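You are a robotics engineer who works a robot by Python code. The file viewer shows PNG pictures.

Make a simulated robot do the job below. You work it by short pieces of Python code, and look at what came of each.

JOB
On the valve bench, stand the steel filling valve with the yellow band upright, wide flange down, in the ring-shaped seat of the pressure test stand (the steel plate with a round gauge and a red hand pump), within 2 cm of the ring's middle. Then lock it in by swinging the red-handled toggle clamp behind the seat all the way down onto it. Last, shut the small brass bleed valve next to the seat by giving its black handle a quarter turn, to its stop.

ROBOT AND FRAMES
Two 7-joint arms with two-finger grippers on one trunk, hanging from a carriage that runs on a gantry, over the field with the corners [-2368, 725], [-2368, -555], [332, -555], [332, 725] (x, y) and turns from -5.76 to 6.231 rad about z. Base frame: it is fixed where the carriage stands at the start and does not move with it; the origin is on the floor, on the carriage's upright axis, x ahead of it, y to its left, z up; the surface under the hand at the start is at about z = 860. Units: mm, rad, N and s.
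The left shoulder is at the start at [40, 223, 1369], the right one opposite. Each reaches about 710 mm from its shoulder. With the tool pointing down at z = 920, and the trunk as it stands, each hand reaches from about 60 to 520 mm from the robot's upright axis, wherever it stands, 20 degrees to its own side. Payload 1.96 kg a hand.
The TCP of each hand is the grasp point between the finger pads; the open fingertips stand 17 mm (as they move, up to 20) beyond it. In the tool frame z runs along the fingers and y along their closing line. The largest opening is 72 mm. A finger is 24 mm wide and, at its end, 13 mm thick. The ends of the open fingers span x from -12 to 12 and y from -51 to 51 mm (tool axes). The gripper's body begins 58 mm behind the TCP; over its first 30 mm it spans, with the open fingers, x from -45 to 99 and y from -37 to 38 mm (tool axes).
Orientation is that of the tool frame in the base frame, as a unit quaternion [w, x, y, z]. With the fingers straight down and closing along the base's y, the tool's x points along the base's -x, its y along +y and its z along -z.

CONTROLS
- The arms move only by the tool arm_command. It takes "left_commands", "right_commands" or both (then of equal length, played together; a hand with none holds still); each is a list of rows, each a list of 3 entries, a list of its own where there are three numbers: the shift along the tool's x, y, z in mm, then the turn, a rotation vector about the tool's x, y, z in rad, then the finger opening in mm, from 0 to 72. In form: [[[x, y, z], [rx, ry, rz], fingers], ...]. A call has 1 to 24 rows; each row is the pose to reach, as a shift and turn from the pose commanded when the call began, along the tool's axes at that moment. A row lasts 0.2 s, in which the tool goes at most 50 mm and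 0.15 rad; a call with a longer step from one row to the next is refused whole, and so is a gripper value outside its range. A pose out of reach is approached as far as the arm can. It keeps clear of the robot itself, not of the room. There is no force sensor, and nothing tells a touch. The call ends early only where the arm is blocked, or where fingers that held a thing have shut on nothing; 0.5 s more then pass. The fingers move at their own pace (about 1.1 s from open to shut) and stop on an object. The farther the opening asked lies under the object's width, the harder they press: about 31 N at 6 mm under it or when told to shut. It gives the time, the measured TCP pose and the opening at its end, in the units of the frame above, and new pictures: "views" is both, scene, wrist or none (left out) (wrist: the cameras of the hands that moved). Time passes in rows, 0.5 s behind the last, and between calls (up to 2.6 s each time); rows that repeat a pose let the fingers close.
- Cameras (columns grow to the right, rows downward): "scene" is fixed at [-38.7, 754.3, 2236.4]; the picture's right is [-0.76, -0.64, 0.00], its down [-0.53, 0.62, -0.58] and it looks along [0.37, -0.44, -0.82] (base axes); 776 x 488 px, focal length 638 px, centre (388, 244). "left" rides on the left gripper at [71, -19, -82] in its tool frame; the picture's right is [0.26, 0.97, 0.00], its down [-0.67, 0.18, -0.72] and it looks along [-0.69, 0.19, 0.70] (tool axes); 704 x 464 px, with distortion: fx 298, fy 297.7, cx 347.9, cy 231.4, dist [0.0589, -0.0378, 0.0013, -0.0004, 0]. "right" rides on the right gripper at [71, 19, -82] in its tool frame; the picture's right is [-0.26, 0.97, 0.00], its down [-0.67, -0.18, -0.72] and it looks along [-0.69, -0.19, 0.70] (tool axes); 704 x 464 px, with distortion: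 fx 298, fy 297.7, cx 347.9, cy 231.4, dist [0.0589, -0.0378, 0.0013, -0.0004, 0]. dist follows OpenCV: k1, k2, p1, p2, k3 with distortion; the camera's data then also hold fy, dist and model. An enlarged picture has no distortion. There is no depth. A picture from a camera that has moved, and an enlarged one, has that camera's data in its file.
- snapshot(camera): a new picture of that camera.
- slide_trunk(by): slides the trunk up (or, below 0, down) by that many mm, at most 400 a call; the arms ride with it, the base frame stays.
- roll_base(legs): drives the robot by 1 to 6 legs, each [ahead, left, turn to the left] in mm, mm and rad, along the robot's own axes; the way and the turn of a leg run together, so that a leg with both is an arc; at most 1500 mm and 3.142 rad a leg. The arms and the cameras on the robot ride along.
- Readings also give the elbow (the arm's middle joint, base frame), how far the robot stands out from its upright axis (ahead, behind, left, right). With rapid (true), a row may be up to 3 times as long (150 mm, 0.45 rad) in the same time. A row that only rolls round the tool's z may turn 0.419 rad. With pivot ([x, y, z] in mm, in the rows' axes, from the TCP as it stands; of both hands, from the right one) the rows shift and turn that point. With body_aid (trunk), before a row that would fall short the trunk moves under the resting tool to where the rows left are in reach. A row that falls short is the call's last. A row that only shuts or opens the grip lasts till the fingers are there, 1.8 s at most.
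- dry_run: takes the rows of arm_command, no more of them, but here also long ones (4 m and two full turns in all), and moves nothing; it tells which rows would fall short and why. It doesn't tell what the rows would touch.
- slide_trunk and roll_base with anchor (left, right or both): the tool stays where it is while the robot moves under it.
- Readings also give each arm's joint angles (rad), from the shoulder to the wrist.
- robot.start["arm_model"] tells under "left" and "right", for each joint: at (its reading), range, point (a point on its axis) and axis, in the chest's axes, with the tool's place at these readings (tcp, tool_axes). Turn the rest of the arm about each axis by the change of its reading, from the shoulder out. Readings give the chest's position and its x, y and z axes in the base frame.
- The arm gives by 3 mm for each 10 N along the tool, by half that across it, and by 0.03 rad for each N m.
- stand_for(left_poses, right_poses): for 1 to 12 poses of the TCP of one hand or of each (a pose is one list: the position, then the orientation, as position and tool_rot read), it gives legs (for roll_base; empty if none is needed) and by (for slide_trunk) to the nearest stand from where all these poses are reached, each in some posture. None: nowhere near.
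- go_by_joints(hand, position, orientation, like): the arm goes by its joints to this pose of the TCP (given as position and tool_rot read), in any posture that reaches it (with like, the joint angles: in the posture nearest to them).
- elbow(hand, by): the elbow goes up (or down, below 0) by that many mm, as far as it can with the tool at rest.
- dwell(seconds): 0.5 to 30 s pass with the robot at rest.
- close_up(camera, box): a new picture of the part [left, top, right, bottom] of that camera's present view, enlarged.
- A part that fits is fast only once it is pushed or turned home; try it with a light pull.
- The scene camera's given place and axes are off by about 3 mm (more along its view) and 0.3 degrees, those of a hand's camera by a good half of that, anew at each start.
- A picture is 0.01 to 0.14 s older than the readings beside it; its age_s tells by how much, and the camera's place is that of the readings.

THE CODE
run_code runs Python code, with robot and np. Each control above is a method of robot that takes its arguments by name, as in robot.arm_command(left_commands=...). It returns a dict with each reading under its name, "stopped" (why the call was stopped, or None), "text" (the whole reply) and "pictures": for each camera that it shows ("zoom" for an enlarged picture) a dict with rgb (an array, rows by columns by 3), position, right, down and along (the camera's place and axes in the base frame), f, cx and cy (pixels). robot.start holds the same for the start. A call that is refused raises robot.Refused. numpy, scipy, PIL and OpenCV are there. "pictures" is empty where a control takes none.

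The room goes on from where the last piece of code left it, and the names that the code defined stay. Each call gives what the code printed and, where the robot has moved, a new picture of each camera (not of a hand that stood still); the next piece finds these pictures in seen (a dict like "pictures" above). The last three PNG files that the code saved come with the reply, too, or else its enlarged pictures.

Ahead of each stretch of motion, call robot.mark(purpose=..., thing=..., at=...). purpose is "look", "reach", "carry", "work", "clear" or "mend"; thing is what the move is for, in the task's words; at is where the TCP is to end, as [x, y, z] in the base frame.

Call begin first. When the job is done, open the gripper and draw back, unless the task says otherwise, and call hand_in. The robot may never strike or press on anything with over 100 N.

Request:
begin()

```text
The code runs in /workdir/runs/start0.
t: 0.0
left_position: [316.2, 400.8, 1418.6]
left_tool_rot: [-0.001, 0.0, 1.0, 0.001]
left_gripper_width: 72.2
left_joint angles: [2.836, -0.028, -0.99, 1.562, -1.103, -1.267, 0.119]
left_elbow: [133.4, 236.5, 1612.1]
right_position: [348.3, -301.9, 1417.3]
right_tool_rot: [0.0, 0.0, 1.0, 0.0]
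right_gripper_width: 72.0
right_joint angles: [2.883, -0.155, -0.702, 1.616, -1.1, -1.251, 0.412]
right_elbow: [128.4, -200.1, 1616.0]
trunk travel left (down, up): [-692.0, 148.0]
robot x, y, heading: [-0.2, 2.7, -0.0]
stands out: [394.0, 94.0, 452.0, 376.0]
chest position: [-0.1, -0.9, 1369.3]
chest axes: [[1.0, 0.0, 0.0], [0.0, 1.0, 0.0], [0.0, 0.0, 1.0]]
at 0 s; pictures: scene, right, left
```

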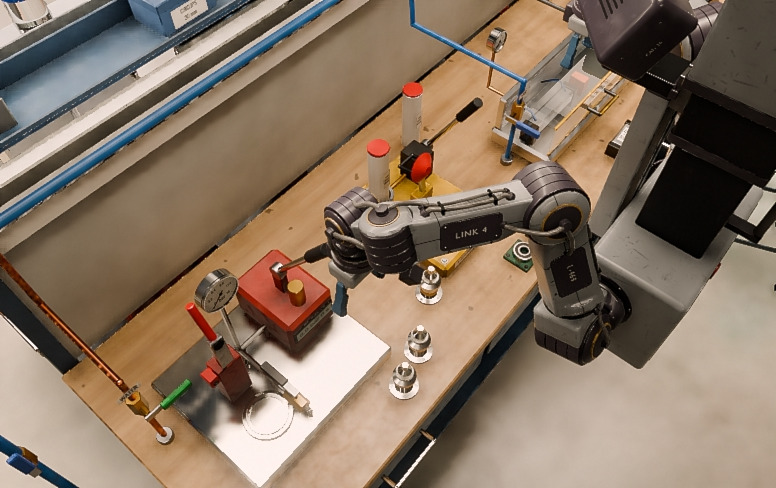

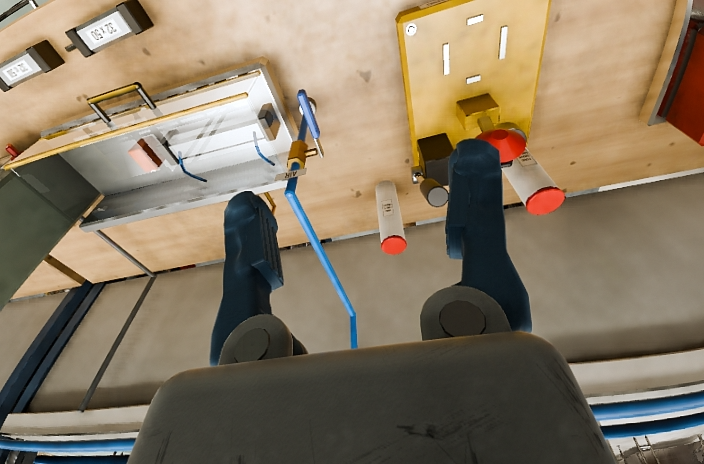

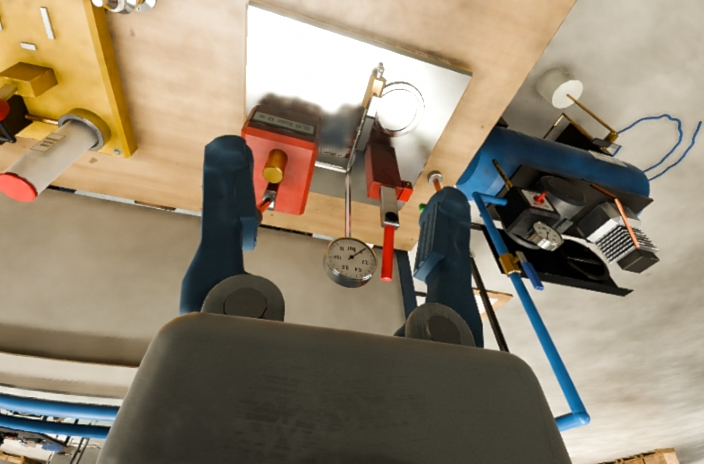

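```python
import cv2, json
from PIL import Image
print(robot.start.keys())
print(robot.start['text'])
print(robot.start['arm_model'])
for k,p in robot.start['pictures'].items():
    print(k,{a:b for a,b in p.items() if a!='rgb'})
z1=robot.close_up(camera='scene',box=[150,250,350,450])
z2=robot.close_up(camera='scene',box=[350,250,480,410])
z3=robot.close_up(camera='left',box=[320,50,460,290])
print(z1['text']); print({a:b for a,b in z1['pictures']['zoom'].items() if a!='rgb'}, z1['pictures']['zoom']['rgb'].shape)
```

```text
dict_keys(['stopped', 'text', 't', 'left_position', 'left_tool_rot', 'left_gripper_width', 'left_joint angles', 'left_elbow', 'right_position', 'right_tool_rot', 'right_gripper_width', 'right_joint angles', 'right_elbow', 'trunk travel left (down, up)', 'robot x, y, heading', 'stands out', 'chest position', 'chest axes', 'pictures', 'arm_model'])
t: 0.0
left_position: [316.2, 400.8, 1418.6]
left_tool_rot: [-0.001, 0.0, 1.0, 0.001]
left_gripper_width: 72.2
left_joint angles: [2.836, -0.028, -0.99, 1.562, -1.103, -1.267, 0.119]
left_elbow: [133.4, 236.5, 1612.1]
right_position: [348.3, -301.9, 1417.3]
right_tool_rot: [0.0, 0.0, 1.0, 0.0]
right_gripper_width: 72.0
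right_joint angles: [2.883, -0.155, -0.702, 1.616, -1.1, -1.251, 0.412]
right_elbow: [128.4, -200.1, 1616.0]
trunk travel left (down, up): [-692.0, 148.0]
robot x, y, heading: [-0.2, 2.7, -0.0]
stands out: [394.0, 94.0, 452.0, 376.0]
chest position: [-0.1, -0.9, 1369.3]
chest axes: [[1.0, 0.0, 0.0], [0.0, 1.0, 0.0], [0.0, 0.0, 1.0]]
{'left': {'at': [2.83599, -0.02827, -0.98925, 1.56259, -1.1027, -1.26763, 0.11886], 'range': [[-1.15192, 2.96706], [-0.40143, 2.56563], [-2.56563, 2.56563], [0.03491, 2.51327], [-1.46608, 1.46608], [-2.00713, 2.00713], [-3.00197, 3.00197]], 'point': [[40.0, 157.9, 0.0], [40.0, 222.7, 0.0], [63.5, 220.5, 74.5], [133.1, 238.5, 244.5], [250.2, 407.8, 243.5], [316.0, 400.0, 222.7], [316.0, 400.0, 167.7]], 'axis': [[0.0, -1.0, 0.0], [-0.9537, 0.0, 0.3009], [-0.3008, 0.0283, -0.9533], [-0.7922, 0.5491, 0.2663], [0.2964, -0.0352, 0.9544], [-0.1186, -0.9929, 0.0002], [0.0, 0.0002, 1.0]], 'slides': [False, False, False, False, False, False, False], 'tcp': [315.9, 400.0, 49.7], 'tool_axes': [[-1.0, 0.0001, 0.0], [0.0001, 1.0, -0.0002], [0.0, -0.0002, -1.0]]}, 'right': {'at': [2.88293, -0.15586, -0.70197, 1.61687, -1.10043, -1.2514, 0.41207], 'range': [[-1.15192, 2.96706], [-0.40143, 2.56563], [-2.56563, 2.56563], [0.03491, 2.51327], [-1.46608, 1.46608], [-2.00713, 2.00713], [-3.00197, 3.00197]], 'point': [[40.0, -157.9, 0.0], [40.0, -222.7, 0.0], [59.8, -210.5, 74.7], [127.1, -199.9, 246.1], [288.3, -327.9, 243.5], [348.7, -301.5, 221.7], [348.7, -301.5, 166.7]], 'axis': [[0.0, -1.0, 0.0], [0.9667, 0.0, -0.2559], [0.2528, 0.1553, 0.955], [0.594, 0.7543, -0.2798], [-0.2877, -0.1257, -0.9494], [0.4004, -0.9163, -0.0001], [0.0, 0.0001, -1.0]], 'slides': [False, False, False, False, False, False, False], 'tcp': [348.7, -301.5, 48.7], 'tool_axes': [[-1.0, 0.0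, 0.0], [0.0, 1.0, 0.0001], [0.0, 0.0001, -1.0]]}}
scene {'position': array([ -38.7,  754.3, 2236.4]), 'right': array([-0.7643, -0.6448,  0.    ]), 'down': array([-0.5268,  0.6245, -0.5767]), 'along': array([ 0.3718, -0.4408, -0.817 ]), 'f': 637.9, 'cx': 388.0, 'cy': 244.0, 'age_s': 0.035}
right {'position': array([ 278.4, -282.6, 1499.3]), 'right': array([ 0.2613,  0.9653, -0.001 ]), 'down': array([ 0.675, -0.182,  0.715]), 'along': array([ 0.69  , -0.1875, -0.6992]), 'f': 298.0, 'cx': 347.9, 'cy': 231.4, 'fy': 297.7, 'dist': array([ 0.0589, -0.0378,  0.0013, -0.0004,  0.    ]), 'model': 'radial', 'age_s': 0.033}
left {'position': array([ 245.9,  380.1, 1500.9]), 'right': array([-2.612e-01,  9.653e-01, -2.000e-04]), 'down': array([0.6746, 0.1828, 0.7151]), 'along': array([ 0.6904,  0.1867, -0.699 ]), 'f': 298.0, 'cx': 347.9, 'cy': 231.4, 'fy': 297.7, 'dist': array([ 0.0589, -0.0378,  0.0013, -0.0004,  0.    ]), 'model': 'radial', 'age_s': 0.028}
2.44 times; it has an f, cx and cy of its own
{'position': array([ -38.7,  754.3, 2236.4]), 'right': array([-0.7643, -0.6448,  0.    ]), 'down': array([-0.5268,  0.6245, -0.5767]), 'along': array([ 0.3718, -0.4408, -0.817 ]), 'f': 1556.4, 'cx': 724.7, 'cy': -14.6, 'age_s': 0.035} (488, 776, 3)
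at 0 s; pictures: 002_zoom.png, 003_zoom.png, 004_zoom.png
```

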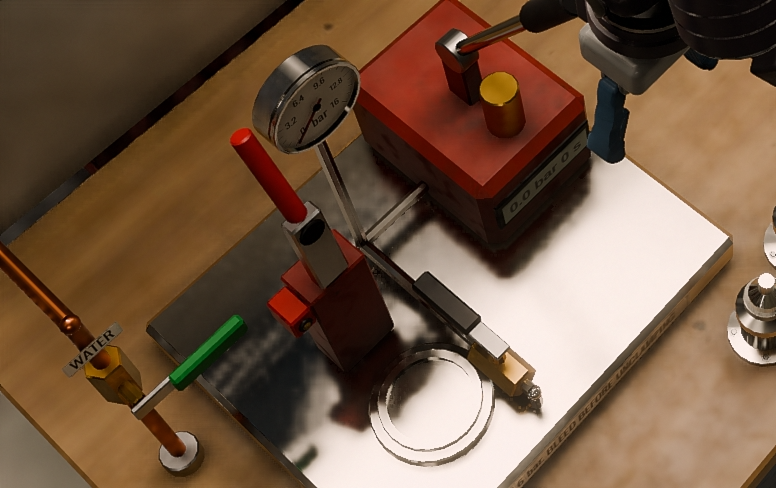

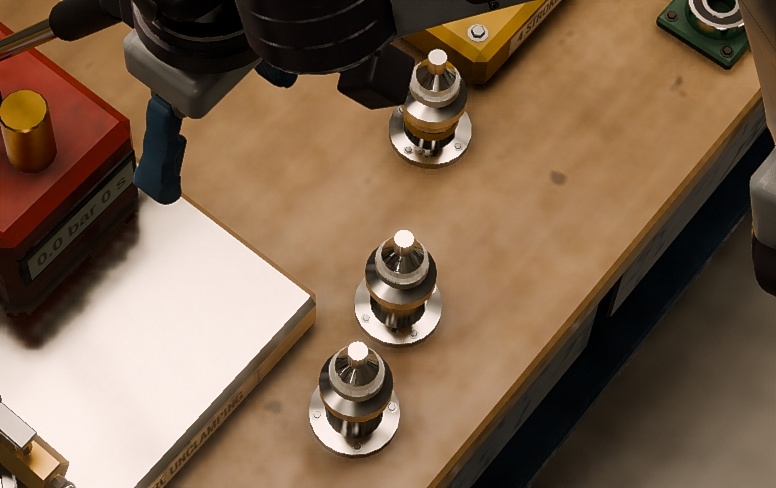

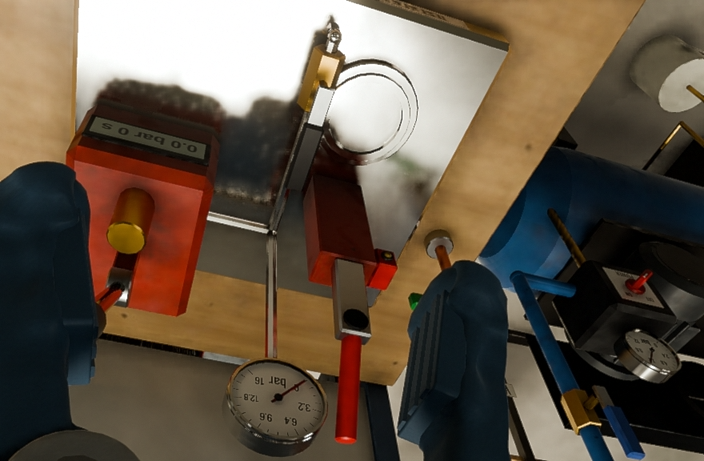

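```python
from scipy.spatial.transform import Rotation as Rot
np.set_printoptions(precision=1,suppress=True)
def zoom(cam,box):
    return robot.close_up(camera=cam,box=box)['pictures']['zoom']
def ray(p,u,v):
    if 'dist' in p and p.get('dist') is not None:
        K=np.array([[p['f'],0,p['cx']],[0,p.get('fy',p['f']),p['cy']],[0,0,1.]])
        x,y=cv2.undistortPoints(np.array([[[u,v]]],float),K,np.array(p['dist'],float))[0,0]
    else:
        x=(u-p['cx'])/p['f'];y=(v-p['cy'])/p.get('fy',p['f'])
    d=np.array(p['right'])*x+np.array(p['down'])*y+np.array(p['along'])
    return np.array(p['position'],float),d/np.linalg.norm(d)
def onz(p,u,v,z):
    o,d=ray(p,u,v);return o+d*(z-o[2])/d[2]
def tri(*obs):
    A=np.zeros((3,3));b=np.zeros(3);rs=[]
    for p,u,v in obs:
        o,d=ray(p,u,v);M=np.eye(3)-np.outer(d,d);A+=M;b+=M@o;rs.append((o,M))
    X=np.linalg.solve(A,b)
    return X,[round(float(np.linalg.norm(M@(X-o))),1) for o,M in rs]
def proj(p,X):
    X=np.atleast_2d(np.array(X,float))-p['position']
    c=np.stack([X@p['right'],X@p['down'],X@p['along']],1)
    if 'dist' in p and p.get('dist') is not None:
        K=np.array([[p['f'],0,p['cx']],[0,p.get('fy',p['f']),p['cy']],[0,0,1.]])
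        return cv2.projectPoints(c,np.zeros(3),np.zeros(3),K,np.array(p['dist'],float))[0][:,0]
    return np.stack([p['f']*c[:,0]/c[:,2]+p['cx'],p.get('fy',p['f'])*c[:,1]/c[:,2]+p['cy']],1)
def save(p,name):
    Image.fromarray(p['rgb'] if isinstance(p,dict) else p).save(name)
S0=robot.start['pictures']['scene'];L0=robot.start['pictures']['left'];R0=robot.start['pictures']['right']
sa=z1['pictures']['zoom'];sb=z2['pictures']['zoom'];la=z3['pictures']['zoom']
sc=zoom('scene',[175,295,275,410])
lc=zoom('left',[350,130,430,290])
sv=zoom('scene',[390,250,470,315])
save(sc,'a.png');save(lc,'b.png');save(sv,'c.png')
```

```text
at 0 s; pictures: a.png, b.png, c.png
```

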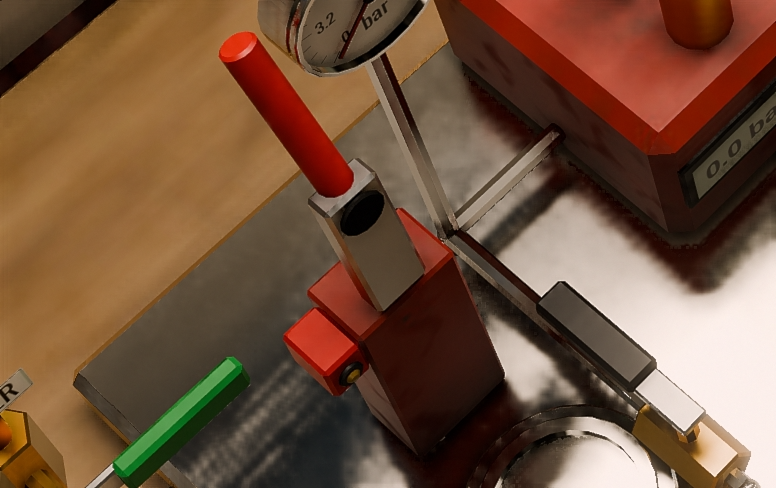

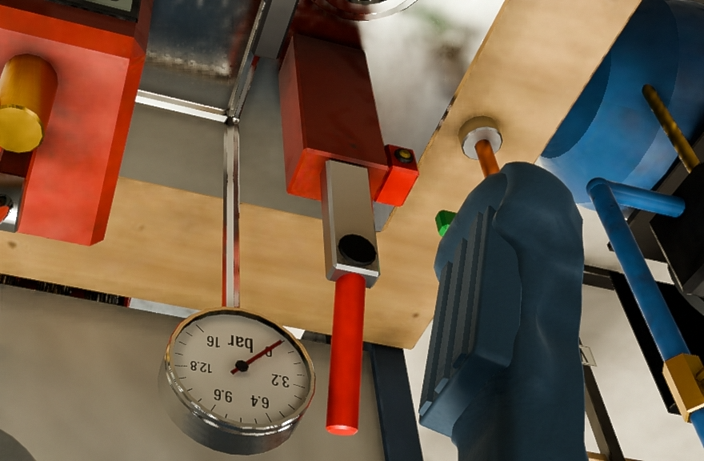

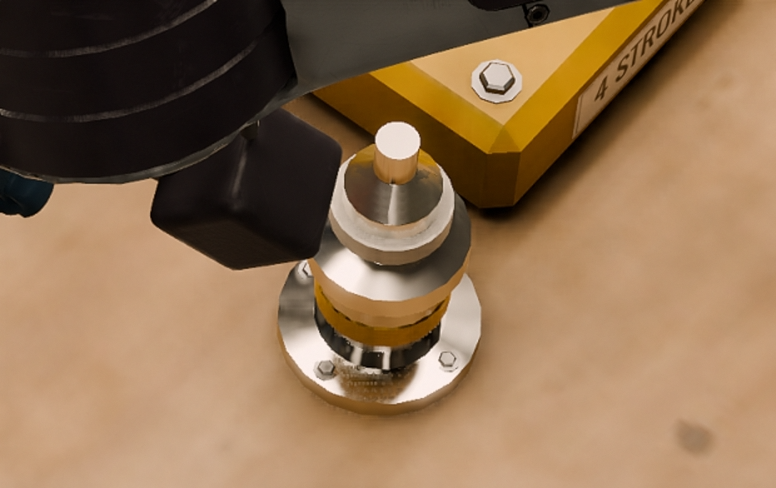

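```python
sv2=zoom('scene',[375,320,445,405])
sr=zoom('scene',[235,355,325,445])
lr=zoom('left',[350,55,435,145])
save(sv2,'a.png');save(sr,'b.png');save(lr,'c.png')
```

```text
at 0 s; pictures: a.png, b.png, c.png
```

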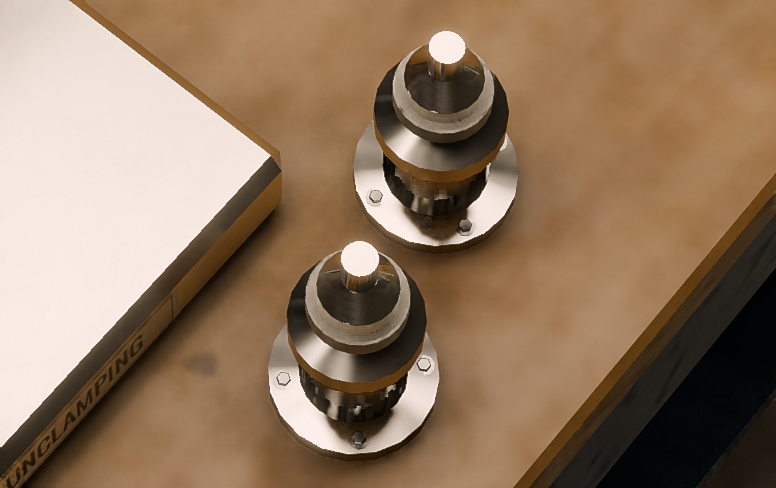

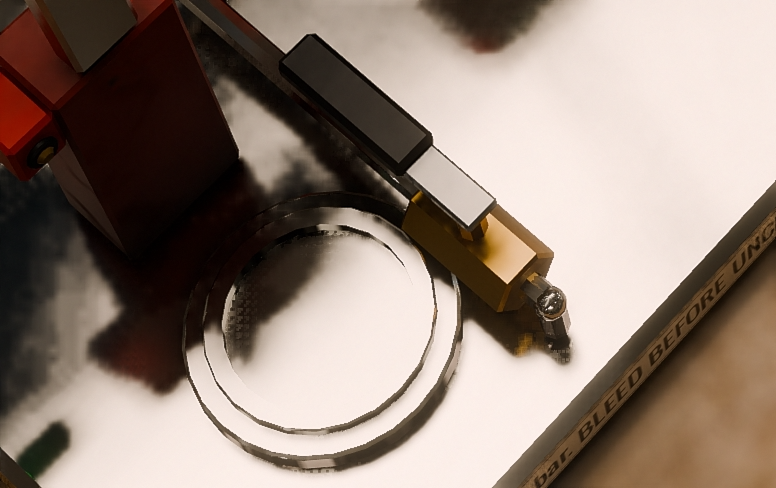

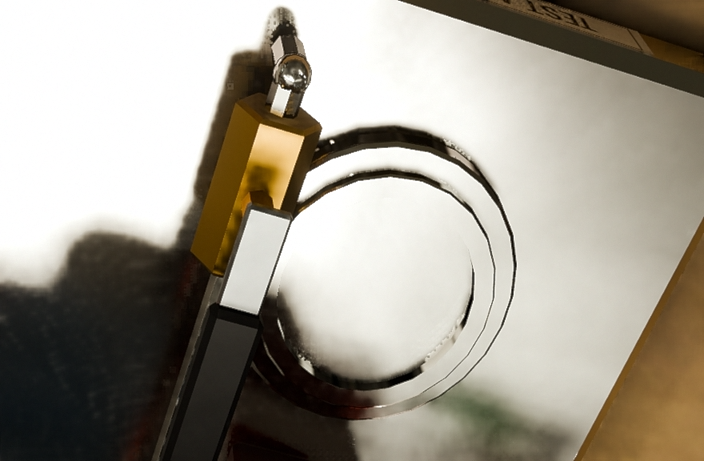

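```python
F={'ball':((sr,551,301),(lr,292,73)),
'tip':((sc,238,46),(lc,342,431)),
'pad':((sc,362,212),(lc,357,248)),
'h1':((sr,496,201),(lr,250,207)),'h2':((sr,471,230),(lr,290,217)),'h3':((sr,432,146),(lr,219,305)),'h4':((sr,406,173),(lr,259,316)),
'gauge':((sa,317,105),(la,276,397)),
'post_top_front_-y':((sc,453,254),(lc,301,149)),
'post_top_front_+y':((sc,363,343),(lc,388,170)),
'post_bot_front_-y':((sc,505,378),(lc,294,35)),
'post_bot_front_+y':((sc,421,455),(lc,365,49)),
'lever_bot_front-y':((sc,424,273),(lc,328,161)),
'lever_bot_front+y':((sc,384,310),(lc,368,168)),
'lamp':((sc,351,374),(lc,403,156)),
'pump cap':((sa,499,88),(la,127,236)),
'waterfoot':((sa,180,452),(la,440,245)),
}
for k,o in F.items(): print(k,*tri(*o))
for z in (860,870,880,890,900):
    print(z,onz(sr,323,331,z),onz(lr,384,272,z), onz(sv,379,323,z))
```

```text
ball [405.8 484.1 922.7] [0.4, 0.4]
tip [ 612.4  544.3 1220.5] [1.2, 1.2]
pad [ 564.   544.4 1122.1] [0.2, 0.2]
h1 [437.4 477.2 962.4] [0.4, 0.4]
h2 [437.1 491.6 961.4] [0.6, 0.6]
h3 [472.2 477.4 963.1] [0.4, 0.4]
h4 [471.6 492.  964.5] [0.5, 0.5]
gauge [ 606.3  482.4 1192.3] [0.7, 0.7]
post_top_front_-y [ 561.4  514.2 1035.6] [1.5, 1.5]
post_top_front_+y [ 557.3  573.6 1042. ] [2.2, 2.2]
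post_bot_front_-y [559.4 516.1 890.1] [1.1, 1.1]
post_bot_front_+y [558.8 573.7 890.5] [1.2, 1.2]
lever_bot_front-y [ 560.   531.7 1044.6] [1.3, 1.3]
lever_bot_front+y [ 557.4  557.7 1047.9] [0.3, 0.3]
lamp [ 556.5  585.8 1025.3] [0.8, 0.8]
pump cap [ 578.6  332.5 1057. ] [0.7, 0.7]
waterfoot [627.  715.8 866.1] [0.6, 0.6]
860 [489.9 540.5 860. ] [484.9 557.9 860. ] [412.6  60.7 860. ]
870 [486.  542.1 870. ] [481.1 555.1 870. ] [409.4  65.7 870. ]
880 [482.2 543.6 880. ] [477.4 552.4 880. ] [406.1  70.8 880. ]
890 [478.3 545.2 890. ] [473.7 549.6 890. ] [402.8  75.8 890. ]
900 [474.5 546.7 900. ] [469.9 546.8 900. ] [399.5  80.8 900. ]
at 0 s; pictures: none, as the robot has not moved
```

```python
def rect(p,o,ex,ey,W,H,s=4,grid=10):
    # image of plane: o + a*ex + b*ey ; a in[-W/2,W/2] to right ; b up
    a=(np.arange(int(W*s))/s-W/2);b=(H/2-np.arange(int(H*s))/s)
    A,B=np.meshgrid(a,b)
    X=np.array(o,float)+A[...,None]*np.array(ex,float)+B[...,None]*np.array(ey,float)
    uv=proj(p,X.reshape(-1,3)).reshape(A.shape+(2,)).astype(np.float32)
    im=cv2.remap(p['rgb'],uv[...,0],uv[...,1],cv2.INTER_CUBIC)
    if grid:
        ov=im.copy()
        for g in np.arange(-(W//2//grid)*grid,W/2,grid):
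            x=int((g+W/2)*s);cv2.line(ov,(x,0),(x,im.shape[0]),(0,255,255) if g else (255,0,255),1)
            if g%(2*grid)==0: cv2.putText(im,str(int(g)),(x-8,10),0,0.35,(0,200,0),1);cv2.putText(ov,str(int(g)),(x-8,10),0,0.35,(0,200,0),1)
        for g in np.arange(-(H//2//grid)*grid,H/2,grid):
            y=int((H/2-g)*s);cv2.line(ov,(0,y),(im.shape[1],y),(0,255,255) if g else (255,0,255),1)
            if g%(2*grid)==0: cv2.putText(im,str(int(g)),(0,y+3),0,0.35,(0,200,0),1);cv2.putText(ov,str(int(g)),(0,y+3),0,0.35,(0,200,0),1)
        im=cv2.addWeighted(im,0.7,ov,0.3,0)
    return im
save(np.hstack([rect(p,[473,545,898],[0,-1,0],[1,0,0],140,140) for p in (sr,lr)]),'a.png')
# clamp: plane y=544.5
save(np.hstack([rect(p,[580,544.5,1110],[1,0,0],[0,0,1],160,260,3) for p in (sc,lc)]),'b.png')
lv=zoom('left',[90,0,180,60])
save(lv,'c.png')
# valve top
for z in (980,990,1000,1010,1020): print(z,onz(sv,398,140,z),onz(sv2,447,46,z),onz(sv2,360,258,z))
for z in (860,865,870): print(z,onz(sv,379,318,z),onz(sv2,436,174,z),onz(sv2,353,379,z))
```

```text
980 [409.7  65.  980. ] [332.4 203.9 980. ] [302.3 293.5 980. ]
990 [406.1  70.5 990. ] [329.4 208.3 990. ] [299.6 297.2 990. ]
1000 [ 402.6   75.9 1000. ] [ 326.5  212.7 1000. ] [ 296.9  300.9 1000. ]
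1010 [ 399.    81.4 1010. ] [ 323.5  217.  1010. ] [ 294.1  304.6 1010. ]
1020 [ 395.4   86.9 1020. ] [ 320.6  221.4 1020. ] [ 291.4  308.2 1020. ]
860 [413.8  59.1 860. ] [334.6 200.5 860. ] [304.1 291.6 860. ]
865 [412.2  61.7 865. ] [333.2 202.5 865. ] [302.9 293.2 865. ]
870 [410.5  64.2 870. ] [331.9 204.5 870. ] [301.6 294.9 870. ]
at 0 s; pictures: a.png, b.png, c.png
```

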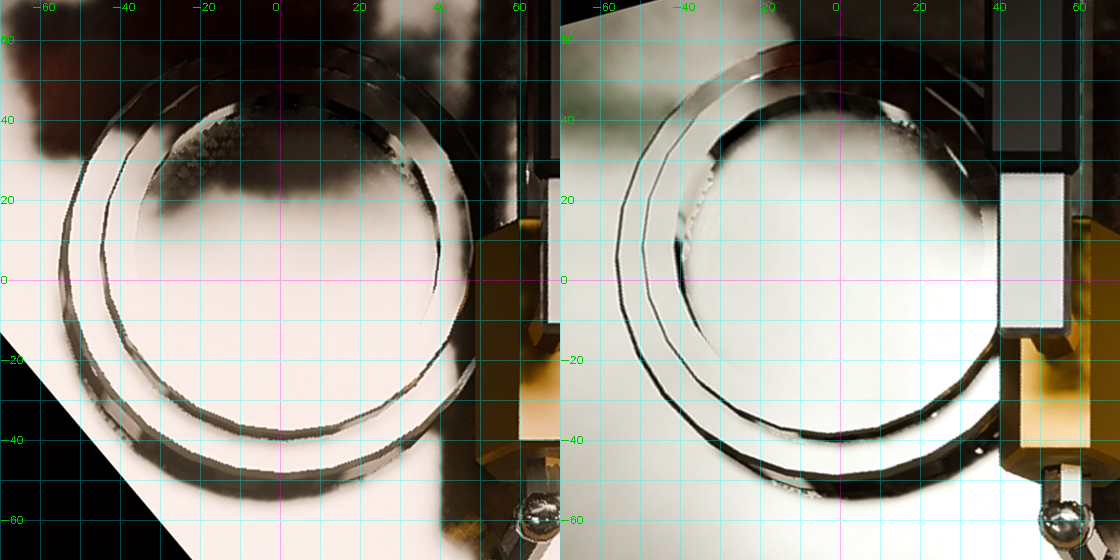

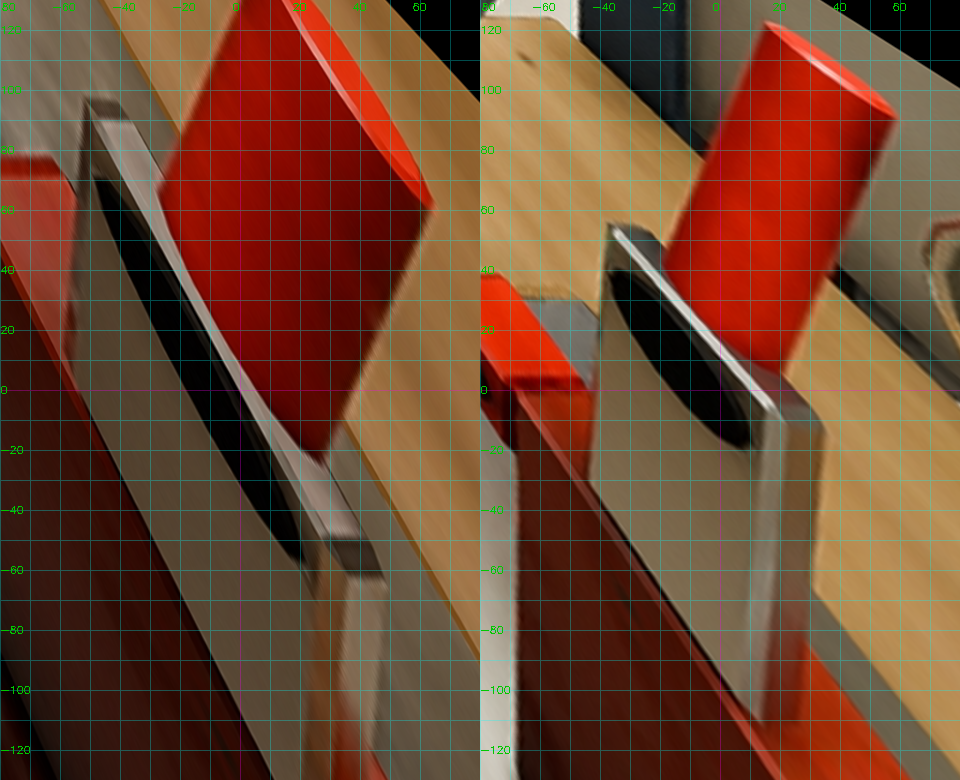

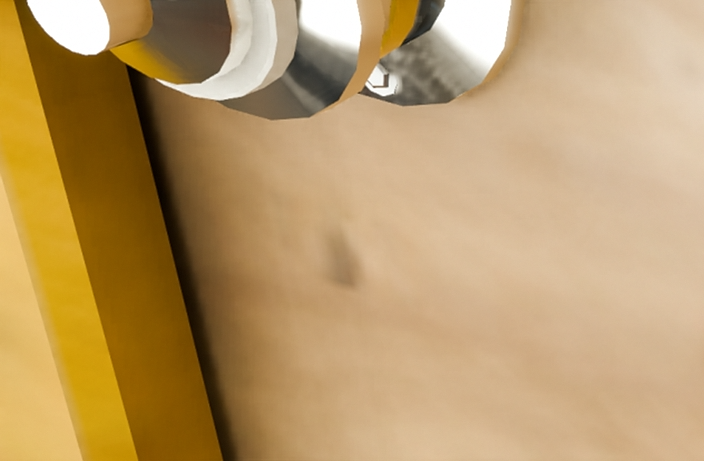

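```python
sg=zoom('scene',[175,255,265,345])
lg=zoom('left',[315,215,405,295])
sy=zoom('scene',[350,60,550,220])
save(sg,'a.png');save(lg,'b.png');save(sy,'c.png')
print(tri((sv,398,140),(lv,68,15)))
```

```text
(array([407.3,  68.7, 987.2]), [0.2, 0.2])
at 0 s; pictures: a.png, b.png, c.png
```

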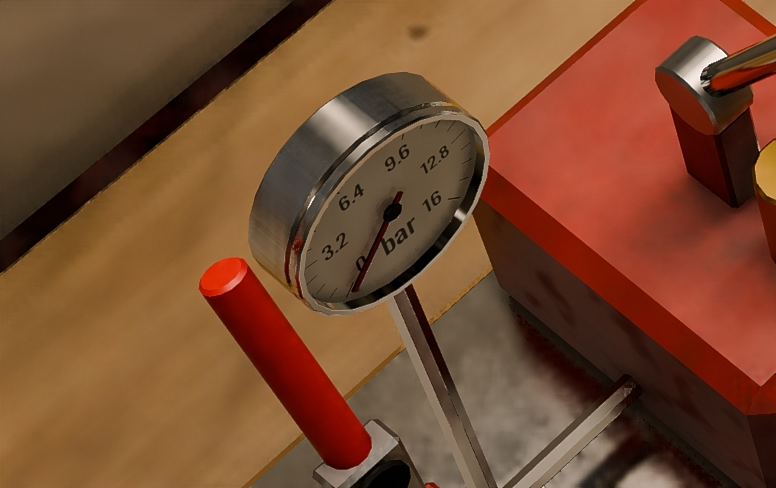

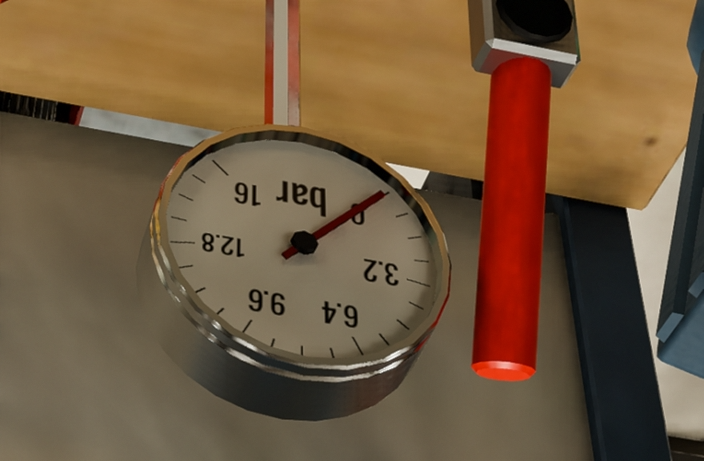

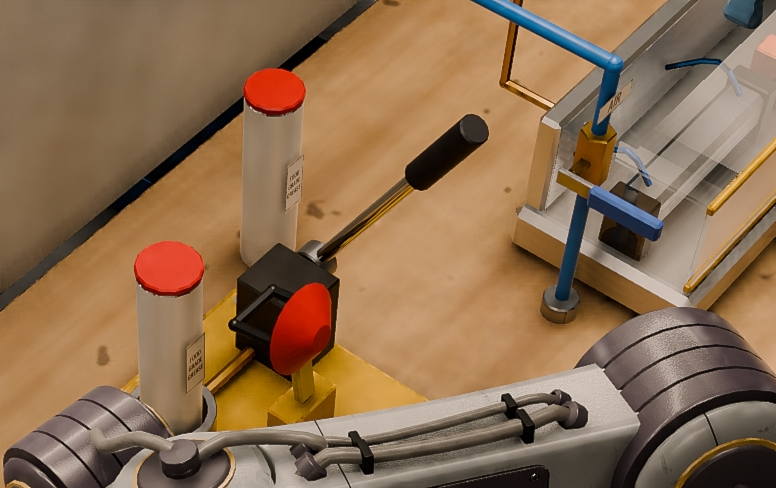

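```python
F={'grease lever':((sy,474,129),(R0,438,197)),'tube1':((sy,274,89),(R0,394,245)),'tube2':((sy,168,266),(R0,545,202),(L0,17,186)),
'air elbow':((sy,615,63),(R0,289,192)),'air elbow2':((S0,413,24),(R0,353,317)),
'tip':((sg,223,276),(lg,504,372)),'g_hub':((sg,392,210),(lg,304,243)),'g6.4':((sg,351,197),(lg,338,313)),'g9.6':((sg,397,156),(lg,266,302)),'g16':((sg,432,201),(lg,247,194)),'g3.2':((sg,334,246),(lg,382,270)),'g12.8':((sg,434,159),(lg,223,245)),
'pump pivot':((sg,704,78),(la,121,285)),
'bleed end-y':((sr,314,36),(la,303,190)),
}
for k,o in F.items(): print(k,*tri(*o))
for n,uv in {'endA':(314,35),'endB':(281,62),'f1':(432,137),'f2':(398,166),'stem':(474,229)}.items(): print(n,onz(sr,*uv,966),onz(sr,*uv,950),onz(sr,*uv,940))
print('bench front',onz(S0,368,487,860),onz(S0,540,285,860),'back',onz(S0,63,375,860),onz(S0,300,180,860))
print('plate',onz(S0,391,347,888),onz(S0,152,385,888),onz(S0,261,487,888),onz(L0,249,3,888),onz(L0,473,76,888))
AM=robot.start['arm_model']
def fk(q,side='left',full=False):
    m=AM[side];R=np.eye(3);t=np.zeros(3);pts=[]
    for i in range(7):
        a=np.array(m['axis'][i]);p=np.array(m['point'][i])
        pts.append(R@p+t)
        Ri=Rot.from_rotvec(a/np.linalg.norm(a)*(q[i]-m['at'][i])).as_matrix()
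        t=R@(p-Ri@p)+t;R=R@Ri
    P=R@np.array(m['tcp'])+t;T=R@np.array(m['tool_axes']).T
    return (P,T,pts) if full else (P,T)
from scipy.optimize import least_squares
def ik(P,T,q0,side='left',w=3.):
    rg=np.array(AM[side]['range']);q0=np.clip(q0,rg[:,0]+.03,rg[:,1]-.03)
    def f(q):
        p,t=fk(q,side);return np.r_[p-P,300*Rot.from_matrix(t@T.T).as_rotvec(),w*(q-q0)]
    r=least_squares(f,q0,bounds=(rg[:,0]+.02,rg[:,1]-.02));return r.x,np.linalg.norm(r.fun[:6])
def Q(T):
    x,y,z,w=Rot.from_matrix(T).as_quat();return [float(w),float(x),float(y),float(z)]
def M(q): return Rot.from_quat([q[1],q[2],q[3],q[0]]).as_matrix()
D=np.diag([-1.,1,-1])
def Rx(a):return Rot.from_euler('x',a,degrees=True).as_matrix()
def Ry(a):return Rot.from_euler('y',a,degrees=True).as_matrix()
def Rz(a):return Rot.from_euler('z',a,degrees=True).as_matrix()
poses=[[409,66,930]+Q(D),[477,546,960]+Q(D),[477,546,1080]+Q(D),[640,545,1220]+Q(Ry(-20)@D),[400,545,1060]+Q(D),[515,484,965]+Q(D),[444,415,965]+Q(Rz(-90)@D)]
print(robot.stand_for(left_poses=poses)['text'])
print(robot.stand_for(left_poses=poses[1:])['text'])
print(robot.stand_for(left_poses=poses[:1])['text'])
```

```text
grease lever [ 525.3 -237.9 1218.2] [1.1, 1.1]
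tube1 [ 774.2 -313.1 1065.3] [0.3, 0.3]
tube2 [ 673.6  -54.2 1112.3] [2.1, 2.9, 4.9]
air elbow [ 513.5 -434.  1159.7] [0.1, 0.1]
air elbow2 [ 871.4 -430.4 1165.6] [3.1, 3.1]
tip [ 612.7  544.4 1220. ] [1.2, 1.2]
g_hub [ 604.6  483.9 1193.4] [0.7, 0.7]
g6.4 [ 607.3  494.5 1213.5] [1.0, 1.0]
g9.6 [ 606.9  473.7 1214.5] [0.7, 0.7]
g16 [ 606.9  467.9 1176.8] [0.8, 0.8]
g3.2 [ 607.1  507.4 1196.4] [0.6, 0.6]
g12.8 [ 607.   461.3 1197. ] [0.8, 0.8]
pump pivot [ 630.   332.1 1068.7] [2.2, 2.2]
bleed end-y [ 519.2  485.  1007.7] [1.4, 1.4]
endA [540.  475.2 966. ] [547.3 471.7 950. ] [551.9 469.5 940. ]
endB [541.6 491.6 966. ] [548.9 488.3 950. ] [553.4 486.3 940. ]
f1 [473.3 475.4 966. ] [479.8 471.9 950. ] [483.8 469.7 940. ]
f2 [474.9 492.4 966. ] [481.3 489.1 950. ] [485.4 487.  940. ]
stem [434.1 491.6 966. ] [440.1 488.2 950. ] [443.8 486.2 940. ]
bench front [220.3 511.7 860. ] [ 212.4 -139.   860. ] back [922.1 777.8 860. ] [922.4   2.8 860. ]
plate [380.8 246.1 888. ] [729.6 662.6 888. ] [381.8 657.4 888. ] [378.5 249.1 888. ] [381.4 662.5 888. ]
legs: [[225.0, 75.0, 0.0]]
by: 0.0
legs: [[150.0, 150.0, 0.0]]
by: 0.0
legs: [[75.0, 0.0, 0.0]]
by: 0.0
at 0 s; pictures: scene
```

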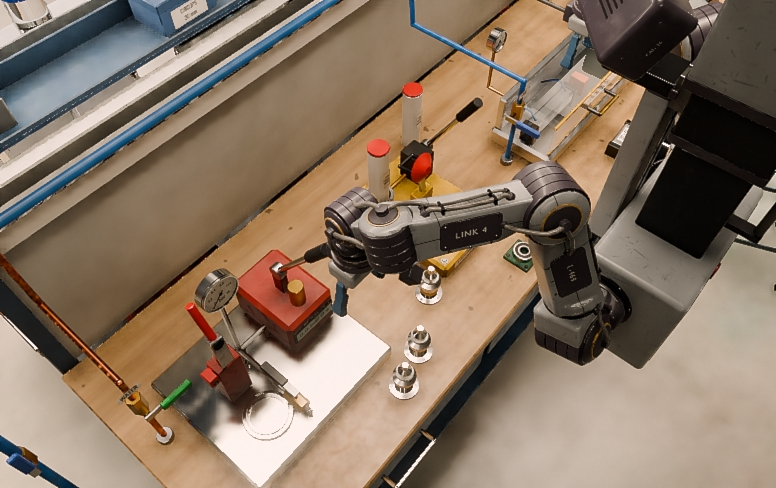

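```python
st=robot.start
P=np.array(st['left_position']);T=M(st['left_tool_rot'])
save(rect(L0,P+T@[12,0,-20],T[:,1],T[:,2],160,110,5),'a.png')
def ony(p,u,v,y):
    o,d=ray(p,u,v);return o+d*(y-o[1])/d[1]
print(ony(sa,462,47,332),ony(sa,524,20,332),ony(sb,55,25,332),ony(sb,118,3,332))
sp=zoom('scene',[290,180,440,330]);save(sp,'b.png')
lp=zoom('left',[170,160,300,330]);save(lp,'c.png')
print('post top',[onz(sc,*uv,1040) for uv in [(309,292),(398,209),(453,254),(363,343)]])
print('water pipe',ony(S0,0,258,716),ony(S0,121,385,716))
```

```text
[ 621.   332.  1082.1] [ 524.7  332.  1217. ] [ 524.4  332.  1217.2] [ 460.8  332.  1301.2]
post top [array([ 595.5,  573.4, 1040. ]), array([ 596. ,  516.7, 1040. ]), array([ 557.7,  515.6, 1040. ]), array([ 555.9,  574.1, 1040. ])]
water pipe [ 866.9  716.  1325.8] [ 631.5  716.  1136. ]
at 0 s; pictures: a.png, b.png, c.png
```

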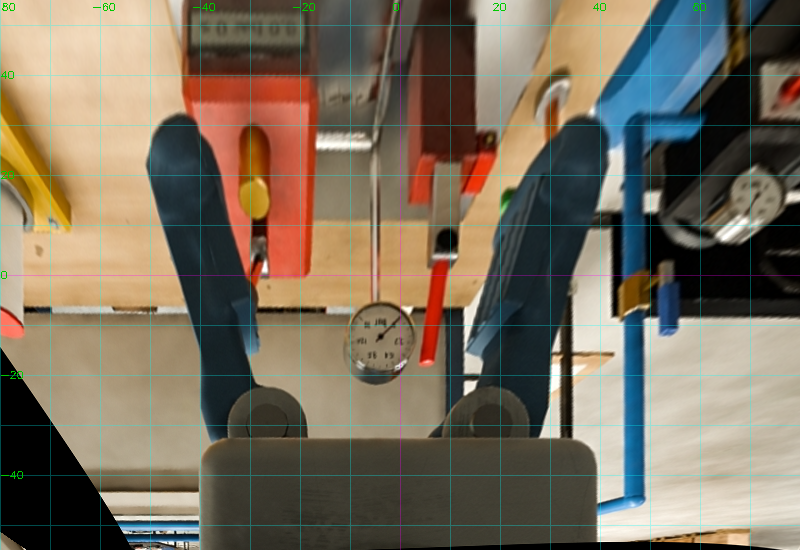

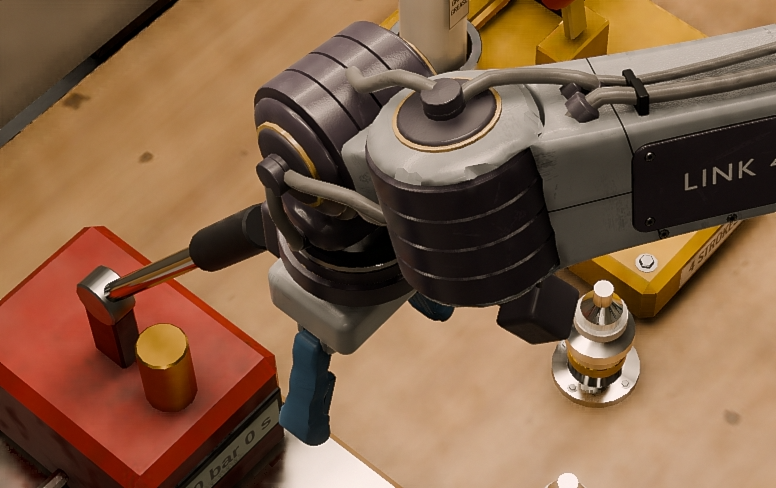

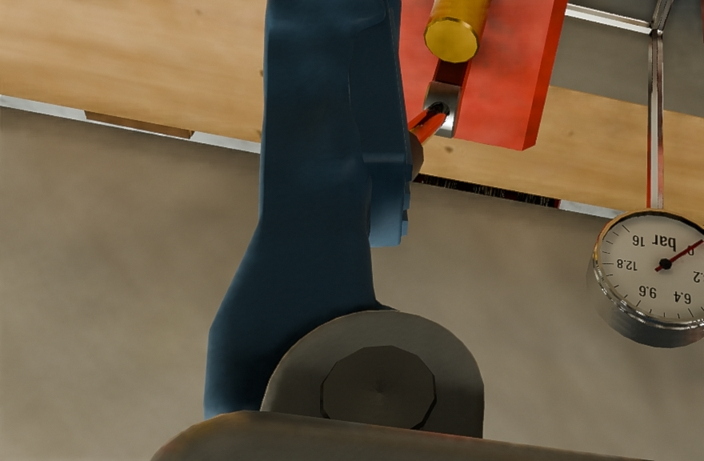

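```python
print(proj(lp,[[621,332,1082],[524.7,332,1217],[461,332,1301]]))
print(tri((sp,197,255),(lp,408,150)),tri((sp,115,290),(lp,440,110)))
print(proj(R0,[[621,332,1082],[524.7,332,1217],[461,332,1301]]))
q0=np.array(st['left_joint angles'])
def run_path(way,base,q0,verbose=True,n=12):
    # base: x,y,heading(deg),chest z
    Rb=Rz(base[2]);c=np.array([base[0],base[1],base[3]]);q=q0.copy();rg=np.array(AM['left']['range'])
    p,t=fk(q);p=Rb@p+c;t=Rb@t
    for name,P,T in way:
        rv=Rot.from_matrix(T@t.T).as_rotvec();worst=0;mm=9
        for s in np.linspace(0,1,n+1)[1:]:
            q,e=ik(Rb.T@(p+(np.array(P)-p)*s-c),Rb.T@Rot.from_rotvec(rv*s).as_matrix()@t,q);worst=max(worst,e)
        mm=np.minimum(q-rg[:,0],rg[:,1]-q)
        pts=fk(q,full=True)[2]
        if verbose: print(f'{name:8s}',' '.join(f'{x:5.2f}' for x in q),f'err {worst:.1f} margin {mm.min():.2f}(j{mm.argmin()+1})','elbow',(Rb@pts[3]+c).round(),'j5',(Rb@pts[4]+c).round())
        p=np.array(P,float);t=T
    return q
for base in [(225,75,0,1369),(180,120,0,1369),(160,100,0,1300)]:
    print(base)
    way=[('mid',[380,250,1400],D),('above',[409,66,1100],D),('grasp',[409,66,950],D),('lift',[409,66,1110],D),('via',[370,330,1120],D),('over',[477,546,1100],D),('seat',[477,546,980],D),('up',[500,546,1280],D),('hook',[640,545,1215],D),('down',[400,545,1070],D),('bleed',[515,484,970],D),('shut',[444,415,970],Rz(-90)@D)]
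    run_path(way,base,q0)
```

```text
[[439.1 111.3]
 [401.6 143.6]
 [356.8 174.7]]
(array([ 517.1,  336.7, 1228.4]), [0.3, 0.3]) (array([ 617.8,  332.4, 1084.9]), [0.6, 0.6])
[[   764.9    123.3]
 [   -54.6    324.1]
 [-14719.    3299.2]]
(225, 75, 0, 1369)
mid       2.95 -0.38 -0.86  2.04 -1.45 -1.23  0.49 err 140.1 margin 0.02(j2) elbow [ 331.  220. 1610.] j5 [ 454.  382. 1577.]
above     1.66 -0.14  1.39  2.14  1.36  0.03  0.70 err 145.2 margin 0.11(j5) elbow [ 519.  234. 1387.] j5 [ 411.   64. 1342.]
grasp     1.31 -0.21  0.97  1.75  1.07  0.34  0.38 err 0.0 margin 0.19(j2) elbow [ 503.  221. 1290.] j5 [ 431.   57. 1188.]
lift      1.69 -0.14  1.42  2.16  1.37 -0.00  0.71 err 0.0 margin 0.10(j5) elbow [ 518.  235. 1394.] j5 [ 409.   66. 1352.]
via       1.50  1.27  1.39  2.49  1.45  0.09 -0.36 err 77.1 margin 0.02(j5) elbow [ 367.  539. 1357.] j5 [ 459.  358. 1325.]
over      2.95  1.55  0.04  1.77  1.45  0.00 -1.37 err 64.6 margin 0.02(j1) elbow [ 294.  558. 1371.] j5 [ 497.  545. 1340.]
seat      1.64  1.44  0.81  1.64  0.88  0.04 -1.39 err 0.9 margin 0.59(j5) elbow [ 319.  554. 1354.] j5 [ 478.  548. 1222.]
up        0.74  2.03  2.55  2.01  1.45 -0.39 -1.37 err 72.4 margin 0.02(j5) elbow [ 213.  538. 1460.] j5 [ 418.  533. 1476.]
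hook      2.17  0.82  0.66  1.00  1.42 -0.57 -1.53 err 113.2 margin 0.05(j5) elbow [ 435.  476. 1458.] j5 [ 639.  508. 1446.]
down      2.95  0.95 -0.86  2.12  0.39 -0.11 -1.19 err 42.8 margin 0.02(j1) elbow [ 309.  522. 1497.] j5 [ 398.  538. 1312.]
bleed     1.90  0.96  0.19  1.73  0.46 -0.05 -0.91 err 0.0 margin 0.78(j4) elbow [ 419.  508. 1394.] j5 [ 513.  481. 1212.]
shut      1.93  0.73 -0.05  2.11  0.19  0.27 -2.23 err 0.0 margin 0.40(j4) elbow [ 455.  473. 1410.] j5 [ 459.  426. 1210.]
(180, 120, 0, 1369)
mid       2.95 -0.38 -0.31  1.75 -1.45 -1.19  1.10 err 116.3 margin 0.02(j2) elbow [ 293.  253. 1604.] j5 [ 489.  314. 1581.]
above     2.14 -0.38  1.03  1.90  0.70 -0.28  0.69 err 112.0 margin 0.02(j2) elbow [ 424.  224. 1482.] j5 [ 394.   78. 1340.]
grasp     1.41 -0.38  0.89  1.47  0.94  0.09  0.31 err 0.0 margin 0.02(j2) elbow [ 448.  226. 1315.] j5 [ 415.   64. 1192.]
lift      1.81 -0.24  1.31  1.85  1.20 -0.14  0.51 err 0.0 margin 0.16(j2) elbow [ 461.  255. 1421.] j5 [ 401.   71. 1352.]
via       1.63  0.89  1.36  2.49  1.45  0.04  0.02 err 44.8 margin 0.02(j5) elbow [ 405.  528. 1374.] j5 [ 426.  325. 1345.]
over      1.87  1.44  1.12  1.84  1.41  0.00 -1.18 err 37.5 margin 0.06(j5) elbow [ 281.  598. 1375.] j5 [ 477.  546. 1342.]
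seat      1.52  1.26  0.96  1.63  0.91  0.05 -1.22 err 0.0 margin 0.55(j5) elbow [ 319.  584. 1348.] j5 [ 478.  549. 1222.]
up        2.90  0.95  0.29  1.74  1.45 -0.59 -1.19 err 0.1 margin 0.02(j5) elbow [ 284.  550. 1516.] j5 [ 486.  510. 1511.]
hook      2.17  0.56  0.36  1.01  1.07 -0.86 -1.21 err 0.0 margin 0.39(j5) elbow [ 421.  473. 1475.] j5 [ 622.  496. 1433.]
down      2.95  1.13 -0.51  2.15  0.75 -0.02 -1.06 err 0.1 margin 0.02(j1) elbow [ 263.  584. 1461.] j5 [ 399.  544. 1312.]
bleed     1.79  0.81  0.37  1.65  0.53 -0.08 -0.78 err 0.0 margin 0.86(j4) elbow [ 409.  524. 1385.] j5 [ 511.  480. 1212.]
shut      1.87  0.57  0.14  2.04  0.30  0.20 -2.02 err 0.0 margin 0.48(j4) elbow [ 440.  479. 1408.] j5 [ 456.  421. 1211.]
(160, 100, 0, 1300)
mid       2.95  0.44  0.72  1.72 -1.45 -1.99  2.17 err 108.1 margin 0.02(j5) elbow [ 268.  417. 1535.] j5 [ 430.  293. 1560.]
above     2.63 -0.38  0.86  2.01  0.19 -0.51  0.82 err 143.5 margin 0.02(j2) elbow [ 331.  206. 1495.] j5 [ 386.   91. 1334.]
grasp     1.83 -0.38  0.83  1.76  0.71 -0.10  0.52 err 0.0 margin 0.02(j2) elbow [ 431.  207. 1343.] j5 [ 403.   69. 1192.]
lift      2.26 -0.15  1.20  1.97  0.86 -0.45  0.59 err 0.0 margin 0.25(j2) elbow [ 402.  257. 1454.] j5 [ 384.   83. 1346.]
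via       2.10  1.00  1.28  2.49  1.45 -0.36 -0.10 err 42.5 margin 0.02(j4) elbow [ 345.  528. 1375.] j5 [ 399.  330. 1358.]
over      2.62  1.23  0.39  1.75  1.37 -0.27 -1.21 err 33.3 margin 0.10(j5) elbow [ 271.  565. 1372.] j5 [ 471.  529. 1340.]
seat      2.15  1.18  0.39  1.67  0.93 -0.15 -1.16 err 0.0 margin 0.54(j5) elbow [ 305.  560. 1339.] j5 [ 473.  536. 1222.]
up        2.84  0.66  0.15  1.40  1.45 -0.89 -1.45 err 0.0 margin 0.02(j5) elbow [ 289.  479. 1491.] j5 [ 494.  492. 1497.]
hook      2.10  0.36 -0.01  0.63  0.95 -1.36 -1.26 err 0.0 margin 0.52(j5) elbow [ 424.  415. 1400.] j5 [ 619.  480. 1402.]
down      2.95  0.78 -0.55  2.13  0.54 -0.32 -0.99 err 0.2 margin 0.02(j1) elbow [ 257.  516. 1467.] j5 [ 388.  527. 1309.]
bleed     2.11  0.70  0.09  1.72  0.44 -0.27 -0.71 err 0.0 margin 0.79(j4) elbow [ 386.  489. 1380.] j5 [ 501.  472. 1210.]
shut      2.19  0.46 -0.08  2.14  0.20  0.01 -2.00 err 0.0 margin 0.37(j4) elbow [ 405.  441. 1413.] j5 [ 445.  415. 1212.]
at 0 s; pictures: none, as the robot has not moved
```

```python
for base,yaw in [((0,0,0,1369),0),((0,0,0,1369),-20),((0,0,0,1300),-20),((40,-80,0,1369),-20),((0,-100,0,1369),-20)]:
    print(base,yaw);G=Rz(yaw)@D
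    way=[('mid',[340,200,1250],Rz(yaw/2)@D),('above',[385,75,1090],G),('grasp',[409,66,950],G),('lift',[395,70,1090],G),('via',[290,230,1110],G)]
    run_path(way,base,q0)
cur={'P':np.array(st['left_position']),'T':M(st['left_tool_rot']),'g':72.}
def rows_of(poses):
    P0,T0=cur['P'],cur['T'];out=[]
    for P,T,g in poses:
        out.append([(T0.T@(np.array(P,float)-P0)).tolist(),Rot.from_matrix(T0.T@T).as_rotvec().tolist(),float(g)])
    return out
G=Rz(-20)@D
print(robot.dry_run(left_commands=rows_of([([340,200,1250],Rz(-10)@D,72),([385,75,1090],G,72),([409,66,1020],G,72),([409,66,950],G,72)]))['text'])
```

```text
(0, 0, 0, 1369) 0
mid       2.81 -0.38 -0.27  2.12 -0.58 -0.68  0.24 err 0.0 margin 0.02(j2) elbow [ 145.  133. 1591.] j5 [ 298.  210. 1477.]
above     2.23 -0.38  0.18  1.72 -0.10 -0.46  0.45 err 0.0 margin 0.02(j2) elbow [ 246.  121. 1495.] j5 [ 358.   88. 1325.]
grasp     1.65 -0.38  0.07  1.21  0.04 -0.43  0.37 err 0.0 margin 0.02(j2) elbow [ 283.  124. 1360.] j5 [ 382.   76. 1186.]
lift      2.20 -0.34  0.23  1.66 -0.00 -0.49  0.41 err 0.0 margin 0.06(j2) elbow [ 253.  131. 1490.] j5 [ 365.   83. 1324.]
via       2.44 -0.07 -0.09  2.32 -0.11 -0.12 -0.01 err 0.0 margin 0.19(j4) elbow [ 229.  208. 1550.] j5 [ 282.  230. 1352.]
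(0, 0, 0, 1369) -20
mid       2.81 -0.38 -0.27  2.12 -0.58 -0.68  0.07 err 0.0 margin 0.02(j2) elbow [ 145.  133. 1591.] j5 [ 298.  210. 1477.]
above     2.23 -0.38  0.18  1.72 -0.10 -0.46  0.10 err 0.0 margin 0.02(j2) elbow [ 246.  121. 1495.] j5 [ 358.   88. 1325.]
grasp     1.65 -0.38  0.07  1.21  0.04 -0.43  0.02 err 0.0 margin 0.02(j2) elbow [ 283.  124. 1360.] j5 [ 382.   76. 1186.]
lift      2.20 -0.34  0.23  1.66 -0.00 -0.49  0.06 err 0.0 margin 0.06(j2) elbow [ 253.  131. 1490.] j5 [ 365.   83. 1324.]
via       2.44 -0.07 -0.09  2.32 -0.11 -0.12 -0.36 err 0.0 margin 0.19(j4) elbow [ 229.  208. 1550.] j5 [ 282.  230. 1352.]
(0, 0, 0, 1300) -20
mid       2.94 -0.38 -0.34  2.02 -0.74 -0.92  0.16 err 0.0 margin 0.02(j2) elbow [ 114.  134. 1535.] j5 [ 288.  218. 1465.]
above     2.46 -0.38  0.18  1.79 -0.21 -0.60  0.15 err 0.0 margin 0.02(j2) elbow [ 212.  121. 1470.] j5 [ 351.   94. 1320.]
grasp     1.92 -0.38  0.13  1.44 -0.00 -0.45  0.05 err 0.0 margin 0.02(j2) elbow [ 275.  122. 1356.] j5 [ 381.   78. 1185.]
lift      2.42 -0.31  0.27  1.73 -0.05 -0.63  0.08 err 0.0 margin 0.09(j2) elbow [ 223.  137. 1467.] j5 [ 358.   87. 1319.]
via       2.73 -0.07 -0.09  2.38 -0.10 -0.36 -0.36 err 0.0 margin 0.14(j4) elbow [ 168.  207. 1528.] j5 [ 266.  230. 1348.]
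(40, -80, 0, 1369) -20
mid       2.76 -0.38 -0.63  2.28 -0.67 -0.64 -0.26 err 0.0 margin 0.02(j2) elbow [ 192.   61. 1591.] j5 [ 299.  196. 1479.]
above     2.31 -0.38 -0.05  2.02 -0.30 -0.25 -0.02 err 0.0 margin 0.02(j2) elbow [ 278.   47. 1512.] j5 [ 369.   80. 1330.]
grasp     1.74 -0.35 -0.12  1.56 -0.18 -0.17  0.00 err 0.0 margin 0.06(j2) elbow [ 327.   58. 1384.] j5 [ 398.   70. 1191.]
lift      2.30 -0.37 -0.04  1.97 -0.29 -0.29 -0.01 err 0.0 margin 0.03(j2) elbow [ 280.   49. 1510.] j5 [ 377.   76. 1330.]
via       2.37 -0.04 -0.52  2.41 -0.38 -0.05 -0.69 err 0.0 margin 0.11(j4) elbow [ 278.  145. 1540.] j5 [ 287.  229. 1352.]
(0, -100, 0, 1369) -20
mid       2.55 -0.38 -0.81  2.06 -0.89 -0.65 -0.16 err 0.0 margin 0.02(j2) elbow [ 196.   44. 1565.] j5 [ 298.  201. 1478.]
above     2.21 -0.38 -0.22  1.84 -0.43 -0.34 -0.02 err 0.0 margin 0.02(j2) elbow [ 252.   31. 1494.] j5 [ 363.   82. 1328.]
grasp     1.68 -0.31 -0.24  1.37 -0.28 -0.30  0.02 err 0.0 margin 0.09(j2) elbow [ 292.   50. 1369.] j5 [ 390.   73. 1189.]
lift      2.20 -0.37 -0.21  1.79 -0.42 -0.38 -0.00 err 0.0 margin 0.03(j2) elbow [ 254.   33. 1491.] j5 [ 371.   79. 1328.]
via       2.28 -0.10 -0.62  2.22 -0.52 -0.16 -0.63 err 0.0 margin 0.29(j4) elbow [ 253.  114. 1522.] j5 [ 279.  227. 1352.]
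every row is in reach
at 0 s; pictures: scene
```

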